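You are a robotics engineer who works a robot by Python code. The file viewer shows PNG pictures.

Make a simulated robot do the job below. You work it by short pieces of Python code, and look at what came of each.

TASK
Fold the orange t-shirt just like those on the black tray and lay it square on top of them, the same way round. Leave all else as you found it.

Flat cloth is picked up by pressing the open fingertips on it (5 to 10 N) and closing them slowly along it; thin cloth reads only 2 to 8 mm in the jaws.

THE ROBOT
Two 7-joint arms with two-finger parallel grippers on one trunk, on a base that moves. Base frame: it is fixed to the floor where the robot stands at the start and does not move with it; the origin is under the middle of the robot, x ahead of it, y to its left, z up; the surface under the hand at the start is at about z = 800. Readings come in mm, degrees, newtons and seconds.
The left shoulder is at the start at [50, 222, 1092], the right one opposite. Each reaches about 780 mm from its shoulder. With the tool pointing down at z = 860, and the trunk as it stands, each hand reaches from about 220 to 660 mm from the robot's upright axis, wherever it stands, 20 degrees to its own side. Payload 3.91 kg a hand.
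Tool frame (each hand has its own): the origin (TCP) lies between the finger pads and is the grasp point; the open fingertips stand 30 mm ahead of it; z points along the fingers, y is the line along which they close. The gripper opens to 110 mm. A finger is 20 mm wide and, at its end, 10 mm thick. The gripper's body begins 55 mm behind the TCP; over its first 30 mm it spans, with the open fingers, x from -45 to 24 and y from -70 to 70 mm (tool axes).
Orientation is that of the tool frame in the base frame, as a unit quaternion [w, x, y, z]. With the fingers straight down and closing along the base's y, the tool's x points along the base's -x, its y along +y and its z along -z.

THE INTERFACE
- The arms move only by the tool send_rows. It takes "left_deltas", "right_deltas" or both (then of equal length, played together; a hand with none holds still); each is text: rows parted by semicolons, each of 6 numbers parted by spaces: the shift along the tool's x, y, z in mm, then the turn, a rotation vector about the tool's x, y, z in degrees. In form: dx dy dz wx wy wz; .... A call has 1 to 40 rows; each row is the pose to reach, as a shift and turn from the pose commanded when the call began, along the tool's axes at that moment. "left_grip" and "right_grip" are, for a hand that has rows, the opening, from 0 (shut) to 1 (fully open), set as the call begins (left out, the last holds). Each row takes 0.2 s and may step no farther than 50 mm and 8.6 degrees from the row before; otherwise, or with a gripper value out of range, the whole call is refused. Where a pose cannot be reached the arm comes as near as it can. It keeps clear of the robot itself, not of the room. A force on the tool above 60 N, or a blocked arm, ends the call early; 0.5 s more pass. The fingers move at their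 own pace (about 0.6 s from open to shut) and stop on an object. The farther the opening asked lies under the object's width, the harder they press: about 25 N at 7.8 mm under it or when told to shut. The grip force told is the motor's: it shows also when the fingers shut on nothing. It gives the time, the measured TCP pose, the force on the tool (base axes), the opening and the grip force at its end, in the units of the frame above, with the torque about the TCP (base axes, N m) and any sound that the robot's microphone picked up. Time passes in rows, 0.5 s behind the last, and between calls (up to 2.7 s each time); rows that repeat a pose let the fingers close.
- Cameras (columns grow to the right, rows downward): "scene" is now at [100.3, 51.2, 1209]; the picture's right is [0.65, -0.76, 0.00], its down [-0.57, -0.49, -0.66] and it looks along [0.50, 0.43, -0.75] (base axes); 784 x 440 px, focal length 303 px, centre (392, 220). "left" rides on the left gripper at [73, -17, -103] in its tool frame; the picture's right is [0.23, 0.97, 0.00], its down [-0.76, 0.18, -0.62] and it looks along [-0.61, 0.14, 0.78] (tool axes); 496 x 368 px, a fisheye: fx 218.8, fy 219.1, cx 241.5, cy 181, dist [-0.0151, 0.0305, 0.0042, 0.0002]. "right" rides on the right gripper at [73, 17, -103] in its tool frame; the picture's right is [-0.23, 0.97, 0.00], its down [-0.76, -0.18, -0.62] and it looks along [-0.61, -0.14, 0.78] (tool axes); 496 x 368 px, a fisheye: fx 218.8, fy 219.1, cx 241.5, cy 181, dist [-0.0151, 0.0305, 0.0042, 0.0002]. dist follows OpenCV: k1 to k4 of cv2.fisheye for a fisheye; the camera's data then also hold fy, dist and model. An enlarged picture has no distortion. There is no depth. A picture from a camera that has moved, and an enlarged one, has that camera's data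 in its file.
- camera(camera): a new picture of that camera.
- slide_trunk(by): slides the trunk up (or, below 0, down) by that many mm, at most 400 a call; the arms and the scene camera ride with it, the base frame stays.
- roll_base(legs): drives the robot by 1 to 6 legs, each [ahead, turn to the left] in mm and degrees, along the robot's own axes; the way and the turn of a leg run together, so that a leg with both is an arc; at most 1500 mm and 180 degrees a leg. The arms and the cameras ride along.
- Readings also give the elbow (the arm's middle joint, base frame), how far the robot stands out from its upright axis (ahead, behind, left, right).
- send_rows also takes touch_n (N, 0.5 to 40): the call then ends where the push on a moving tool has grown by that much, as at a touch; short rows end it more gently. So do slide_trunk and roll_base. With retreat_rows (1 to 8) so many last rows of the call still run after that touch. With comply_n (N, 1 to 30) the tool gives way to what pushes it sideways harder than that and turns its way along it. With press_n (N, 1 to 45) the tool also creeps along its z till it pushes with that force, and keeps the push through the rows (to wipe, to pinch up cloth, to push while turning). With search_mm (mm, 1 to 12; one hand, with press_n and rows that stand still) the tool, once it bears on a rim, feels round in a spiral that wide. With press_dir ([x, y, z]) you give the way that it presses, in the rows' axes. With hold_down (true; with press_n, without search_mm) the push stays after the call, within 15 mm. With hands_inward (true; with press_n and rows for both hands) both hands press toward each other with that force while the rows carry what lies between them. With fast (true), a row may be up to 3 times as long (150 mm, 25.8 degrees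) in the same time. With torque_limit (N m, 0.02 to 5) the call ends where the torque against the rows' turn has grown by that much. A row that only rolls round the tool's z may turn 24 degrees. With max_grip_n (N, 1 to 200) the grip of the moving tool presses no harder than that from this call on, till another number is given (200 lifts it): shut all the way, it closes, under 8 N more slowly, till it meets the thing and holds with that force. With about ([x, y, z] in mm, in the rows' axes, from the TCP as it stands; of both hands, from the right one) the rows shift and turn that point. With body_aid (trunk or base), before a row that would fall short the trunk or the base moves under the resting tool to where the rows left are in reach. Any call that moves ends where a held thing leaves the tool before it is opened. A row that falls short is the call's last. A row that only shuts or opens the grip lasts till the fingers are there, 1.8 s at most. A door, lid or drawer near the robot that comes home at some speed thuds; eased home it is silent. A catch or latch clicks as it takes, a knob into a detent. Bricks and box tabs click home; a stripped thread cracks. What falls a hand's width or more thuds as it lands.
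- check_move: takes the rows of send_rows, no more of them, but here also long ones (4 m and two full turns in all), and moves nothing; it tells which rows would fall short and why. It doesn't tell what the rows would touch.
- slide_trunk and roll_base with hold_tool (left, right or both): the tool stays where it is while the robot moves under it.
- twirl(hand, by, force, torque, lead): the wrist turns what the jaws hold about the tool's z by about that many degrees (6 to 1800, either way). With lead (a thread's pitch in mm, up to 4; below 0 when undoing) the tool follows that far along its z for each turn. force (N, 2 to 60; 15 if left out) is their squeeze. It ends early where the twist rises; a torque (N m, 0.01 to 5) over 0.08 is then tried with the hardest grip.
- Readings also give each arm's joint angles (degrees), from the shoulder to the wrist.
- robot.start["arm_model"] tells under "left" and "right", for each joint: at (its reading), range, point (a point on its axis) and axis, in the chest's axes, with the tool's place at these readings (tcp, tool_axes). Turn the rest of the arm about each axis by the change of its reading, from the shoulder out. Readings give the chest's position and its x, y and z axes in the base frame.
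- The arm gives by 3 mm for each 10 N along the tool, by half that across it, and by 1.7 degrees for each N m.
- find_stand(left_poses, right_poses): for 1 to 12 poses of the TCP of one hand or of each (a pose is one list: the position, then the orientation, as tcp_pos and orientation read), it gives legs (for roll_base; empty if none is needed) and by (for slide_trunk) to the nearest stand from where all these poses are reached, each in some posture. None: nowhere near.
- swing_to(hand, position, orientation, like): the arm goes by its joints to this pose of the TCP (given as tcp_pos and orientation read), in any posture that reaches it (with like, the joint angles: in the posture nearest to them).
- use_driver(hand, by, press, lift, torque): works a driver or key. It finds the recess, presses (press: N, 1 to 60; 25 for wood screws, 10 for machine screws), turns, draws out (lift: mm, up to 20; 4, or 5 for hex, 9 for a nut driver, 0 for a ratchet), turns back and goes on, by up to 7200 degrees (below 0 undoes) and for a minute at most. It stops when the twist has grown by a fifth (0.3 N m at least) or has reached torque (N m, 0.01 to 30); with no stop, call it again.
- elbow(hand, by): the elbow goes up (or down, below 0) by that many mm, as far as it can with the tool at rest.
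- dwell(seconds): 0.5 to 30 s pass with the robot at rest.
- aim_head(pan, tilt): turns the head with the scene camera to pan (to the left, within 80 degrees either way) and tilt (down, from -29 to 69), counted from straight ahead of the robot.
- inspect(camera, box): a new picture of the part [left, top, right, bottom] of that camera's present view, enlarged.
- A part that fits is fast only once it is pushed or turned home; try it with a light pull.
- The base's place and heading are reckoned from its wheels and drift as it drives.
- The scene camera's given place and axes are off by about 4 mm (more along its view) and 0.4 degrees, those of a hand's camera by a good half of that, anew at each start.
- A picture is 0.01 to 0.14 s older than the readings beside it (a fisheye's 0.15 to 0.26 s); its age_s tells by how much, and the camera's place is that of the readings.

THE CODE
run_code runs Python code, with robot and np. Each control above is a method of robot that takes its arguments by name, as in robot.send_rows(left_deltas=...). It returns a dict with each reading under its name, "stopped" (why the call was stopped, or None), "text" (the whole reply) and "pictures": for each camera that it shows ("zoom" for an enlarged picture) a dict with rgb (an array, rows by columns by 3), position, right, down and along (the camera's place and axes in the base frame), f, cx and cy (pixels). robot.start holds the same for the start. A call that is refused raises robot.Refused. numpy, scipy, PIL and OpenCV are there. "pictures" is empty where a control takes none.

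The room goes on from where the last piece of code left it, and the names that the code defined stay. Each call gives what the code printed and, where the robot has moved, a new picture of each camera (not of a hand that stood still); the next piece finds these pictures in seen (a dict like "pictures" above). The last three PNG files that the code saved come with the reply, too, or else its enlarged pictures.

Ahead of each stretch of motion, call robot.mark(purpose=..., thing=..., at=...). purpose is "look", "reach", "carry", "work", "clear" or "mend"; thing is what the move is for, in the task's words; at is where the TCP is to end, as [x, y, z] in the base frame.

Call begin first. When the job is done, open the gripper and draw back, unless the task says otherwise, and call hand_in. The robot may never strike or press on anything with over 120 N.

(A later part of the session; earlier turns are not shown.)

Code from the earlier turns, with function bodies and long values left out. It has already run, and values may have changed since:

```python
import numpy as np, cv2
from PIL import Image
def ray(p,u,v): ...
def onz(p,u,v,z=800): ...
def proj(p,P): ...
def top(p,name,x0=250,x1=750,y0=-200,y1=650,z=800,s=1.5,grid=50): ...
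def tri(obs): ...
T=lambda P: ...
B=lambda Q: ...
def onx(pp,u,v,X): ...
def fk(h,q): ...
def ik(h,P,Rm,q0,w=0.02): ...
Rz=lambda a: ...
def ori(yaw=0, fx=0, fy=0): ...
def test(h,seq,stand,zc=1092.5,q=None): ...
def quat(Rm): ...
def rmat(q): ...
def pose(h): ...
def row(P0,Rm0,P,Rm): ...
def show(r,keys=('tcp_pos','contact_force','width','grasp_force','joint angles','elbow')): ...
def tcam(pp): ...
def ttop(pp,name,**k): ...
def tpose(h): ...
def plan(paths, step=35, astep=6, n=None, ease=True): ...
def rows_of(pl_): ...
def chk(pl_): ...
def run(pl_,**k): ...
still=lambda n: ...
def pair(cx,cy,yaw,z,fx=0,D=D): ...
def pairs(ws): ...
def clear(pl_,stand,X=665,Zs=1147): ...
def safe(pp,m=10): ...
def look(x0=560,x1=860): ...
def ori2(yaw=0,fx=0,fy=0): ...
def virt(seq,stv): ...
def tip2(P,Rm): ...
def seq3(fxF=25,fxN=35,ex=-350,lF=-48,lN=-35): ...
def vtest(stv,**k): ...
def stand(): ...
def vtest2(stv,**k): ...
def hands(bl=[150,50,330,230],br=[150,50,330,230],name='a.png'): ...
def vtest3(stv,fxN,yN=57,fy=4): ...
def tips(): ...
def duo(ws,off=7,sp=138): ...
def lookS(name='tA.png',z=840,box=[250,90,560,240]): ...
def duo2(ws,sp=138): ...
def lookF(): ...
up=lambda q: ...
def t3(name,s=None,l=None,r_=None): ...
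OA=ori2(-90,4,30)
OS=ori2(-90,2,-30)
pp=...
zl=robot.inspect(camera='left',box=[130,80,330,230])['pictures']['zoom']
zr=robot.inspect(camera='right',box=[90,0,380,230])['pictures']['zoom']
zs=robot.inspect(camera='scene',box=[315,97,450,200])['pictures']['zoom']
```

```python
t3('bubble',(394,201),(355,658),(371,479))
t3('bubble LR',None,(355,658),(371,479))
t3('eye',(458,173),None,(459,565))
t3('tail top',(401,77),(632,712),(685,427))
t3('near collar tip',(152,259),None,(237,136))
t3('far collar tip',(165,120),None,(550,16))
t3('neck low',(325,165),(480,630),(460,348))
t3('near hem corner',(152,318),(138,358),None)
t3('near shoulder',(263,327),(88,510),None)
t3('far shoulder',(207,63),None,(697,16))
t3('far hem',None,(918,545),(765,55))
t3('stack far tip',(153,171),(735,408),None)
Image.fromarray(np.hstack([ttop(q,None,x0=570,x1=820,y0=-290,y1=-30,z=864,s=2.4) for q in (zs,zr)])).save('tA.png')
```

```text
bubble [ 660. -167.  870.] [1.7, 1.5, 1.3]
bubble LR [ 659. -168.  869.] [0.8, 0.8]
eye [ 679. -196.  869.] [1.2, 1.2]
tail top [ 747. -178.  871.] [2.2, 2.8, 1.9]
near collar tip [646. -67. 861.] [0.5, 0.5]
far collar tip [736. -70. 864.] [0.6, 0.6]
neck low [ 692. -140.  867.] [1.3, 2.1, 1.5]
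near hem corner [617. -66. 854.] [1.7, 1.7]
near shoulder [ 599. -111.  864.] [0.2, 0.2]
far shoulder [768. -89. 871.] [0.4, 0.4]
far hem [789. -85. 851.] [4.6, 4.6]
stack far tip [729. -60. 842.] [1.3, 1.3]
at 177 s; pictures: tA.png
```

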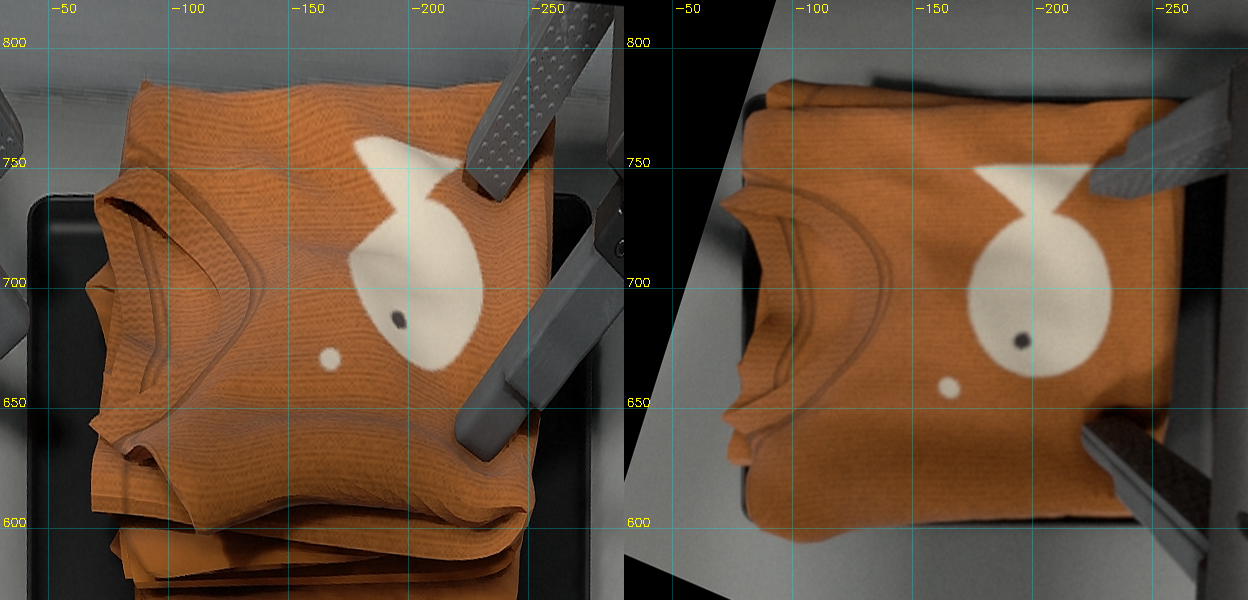

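```python
OS=ori2(-90,1,-30)
pa=plan({'left':[tip2((688,-75,894),OS),tip2((685,-170,894),OS),tip2((684,-188,882),OS)]},step=26,astep=4)
pt=plan({'left':[tip2((688,-75,894),OS),tip2((685,-170,894),OS),tip2((684,-188,882),OS),tip2((684,-184,865),OS),tip2((684,-68,863),OS)]},step=26,astep=4)
if safe(pt):
    robot.mark(purpose='work',thing='orange t-shirt, smooth the shoulders',at=B(tip2((684,-45,882),OS)[0]).tolist())
    r=run(pa,left_grip=1.0)
    pp=plan({'left':[tip2((684,-184,865),OS),tip2((684,-150,863.5),OS),tip2((684,-68,863),OS),tip2((684,-45,882),OS)]},step=11,astep=4)
    r=run(pp,touch_n=8);print(np.round(tips(),1))
    zr=robot.inspect(camera='right',box=[90,0,380,230])['pictures']['zoom']
    zl=robot.inspect(camera='left',box=[130,80,330,230])['pictures']['zoom']
    zs=robot.inspect(camera='scene',box=[315,97,450,200])['pictures']['zoom']
    Image.fromarray(np.hstack([zl['rgb'],zr['rgb']])).save('a.png');Image.fromarray(zs['rgb']).save('s.png')
```

```text
14 rows: every row is in reach
{'left': 17}
stopped: None t 179.4 base [133.3, -117.6, 8.1] chest [131.2, -117.4, 1095.7]
left T [ 683.4 -173.   907.5] F [1.2, 0.8, -0.4] w 109.9 g 0.0 q [ 86.   9. -88.  53. 108. -68. -50.] elb [ 462.  110. 1078.]
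right T [ 687.8 -247.1  885.1] F [0.9, -1.2, 6.1] w 93.4 g 0.1 q [ 79.  29. -80.  65. -77.  71. -58.] elb [ 426. -489. 1049.]
["left joints allow a turn about the tool's z of: [120.0, -230.0]", 'stops so far: 2']
stopped: None t 186.4 base [133.3, -117.6, 8.1] chest [131.2, -117.4, 1095.1]
left T [682.5 -29.3 908.8] F [1.4, 1.0, -1.0] w 109.9 g 0.0 q [ 85.  30. -85.  65. 110. -72. -58.] elb [ 433.  216. 1073.]
right T [ 687.4 -247.1  885.1] F [1.4, -1.4, 6.6] w 93.4 g 0.0 q [ 79.  29. -80.  65. -77.  71. -58.] elb [ 426. -489. 1049.]
["left joints allow a turn about the tool's z of: [110.0, -240.0]", 'stops so far: 2']
[[ 683.1  -44.4  882.8]
 [ 689.4 -232.   859.3]]
at 186 s; pictures: scene, left, a.png, s.png
```

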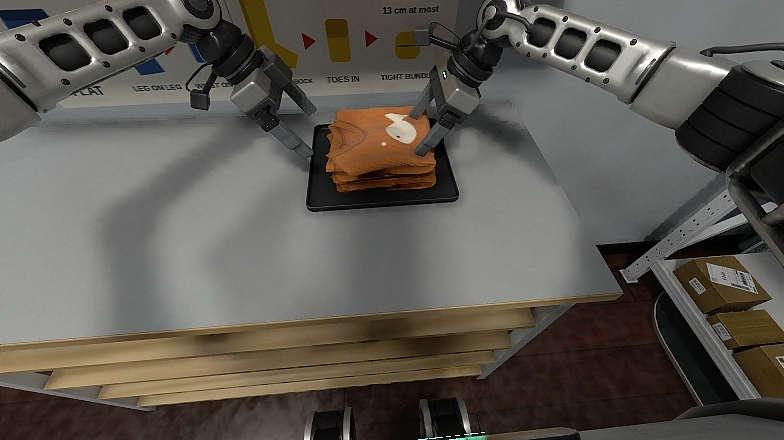

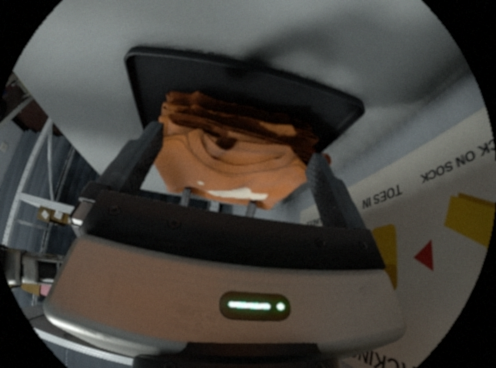

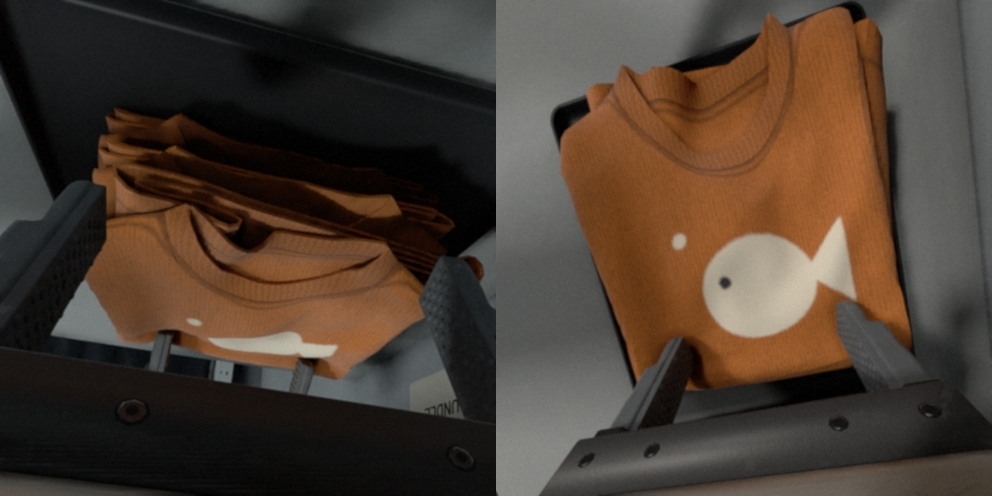

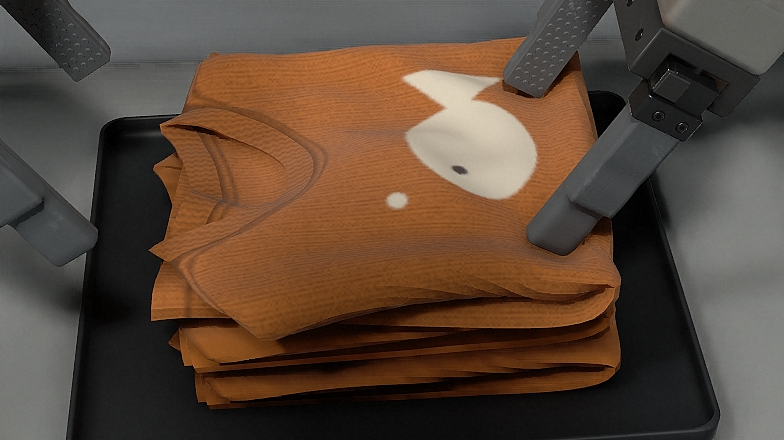

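```python
pp=plan({'left':[tip2((675,-20,890),ori2(-90,5,-28)),tip2((620,40,905),ori2(-85,12,-15)),tip2((520,110,935),ori2(-80,12,0))],
         'right':[tip2((689,-236,886),OA),tip2((630,-300,905),ori2(-85,12,18)),tip2((520,-390,935),ori2(-80,12,0))]},step=26,astep=5)
if safe(pp):
    robot.mark(purpose='clear',thing='orange t-shirt, on the stack',at=B(pp['right'][-1][0]).tolist())
    r=run(pp,left_grip=1,right_grip=1)
    zs=robot.inspect(camera='scene',box=[295,95,475,218])['pictures']['zoom']
    Image.fromarray(zs['rgb']).save('s.png')
    Image.fromarray(np.hstack([ttop(zs,None,x0=540,x1=840,y0=-310,y1=-10,z=z,s=2.2) for z in (812,866)])).save('tA.png')
```

```text
12 rows: every row is in reach
{'left': 16, 'right': 11}
stopped: None t 189.2 base [133.3, -117.6, 8.1] chest [131.6, -117.4, 1095.0]
left T [513.3 108.8 964.4] F [-0.1, 0.0, 0.0] w 109.9 g 0.1 q [104.  64. -95. 123.  89. -87. -20.] elb [ 310.  345. 1130.]
right T [ 512.8 -389.4  961.9] F [1.4, -0.4, 1.4] w 109.9 g 0.1 q [ 94.  65. -84. 123. -94.  91. -43.] elb [ 304. -619. 1108.]
["left joints allow a turn about the tool's z of: [150.0, -190.0]", "right joints allow a turn about the tool's z of: [210.0, -130.0]", 'stops so far: 2']
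at 189 s; pictures: scene, right, left, s.png, tA.png
```

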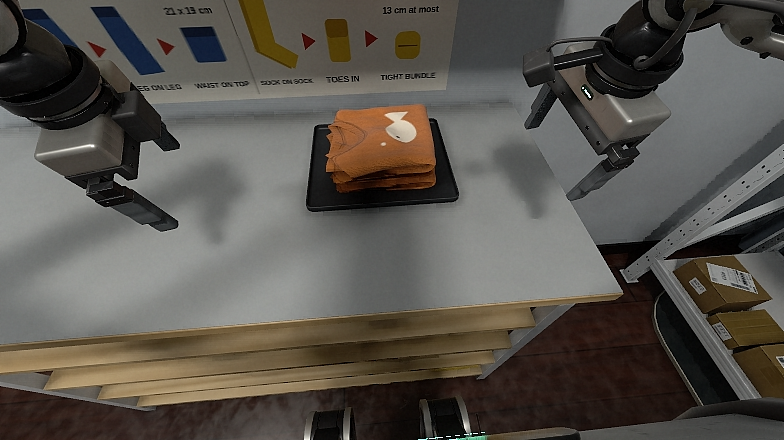

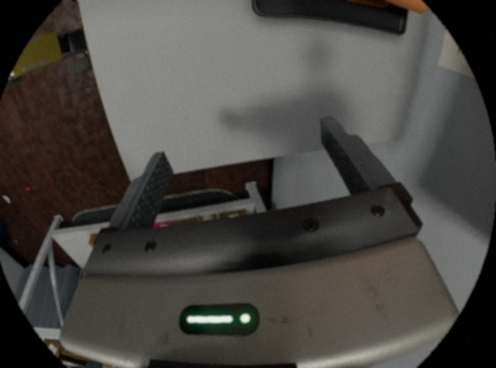

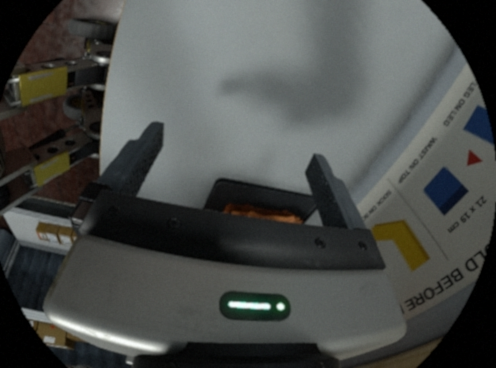

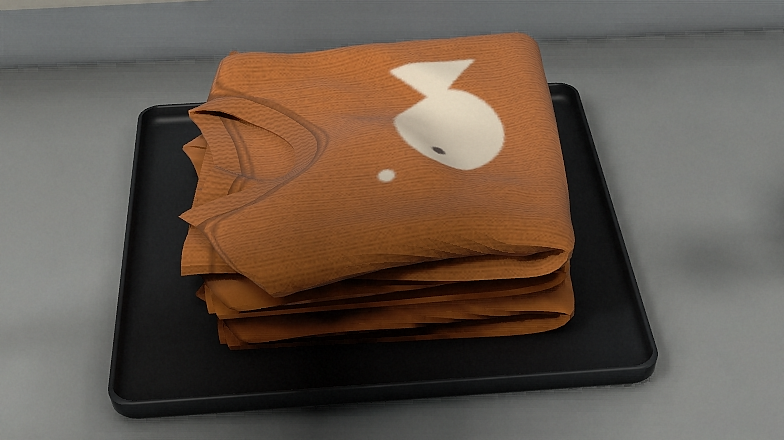

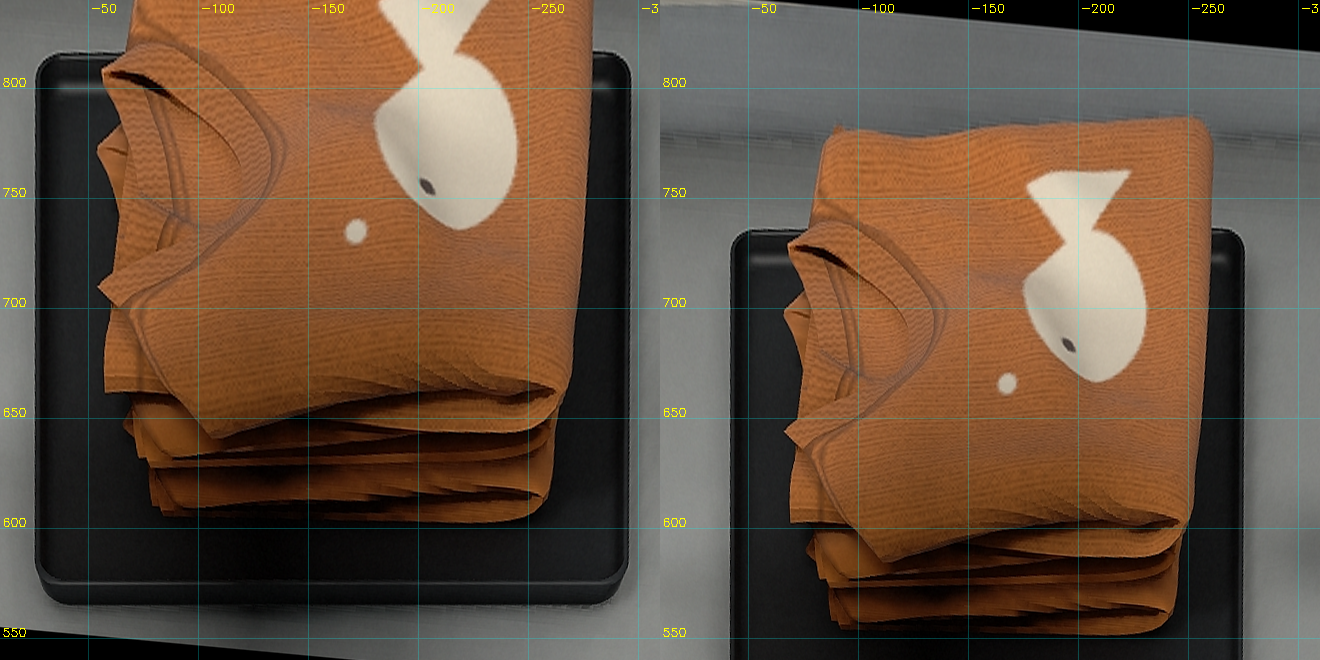

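Request:
hand_in()

```text
Handed in.
```

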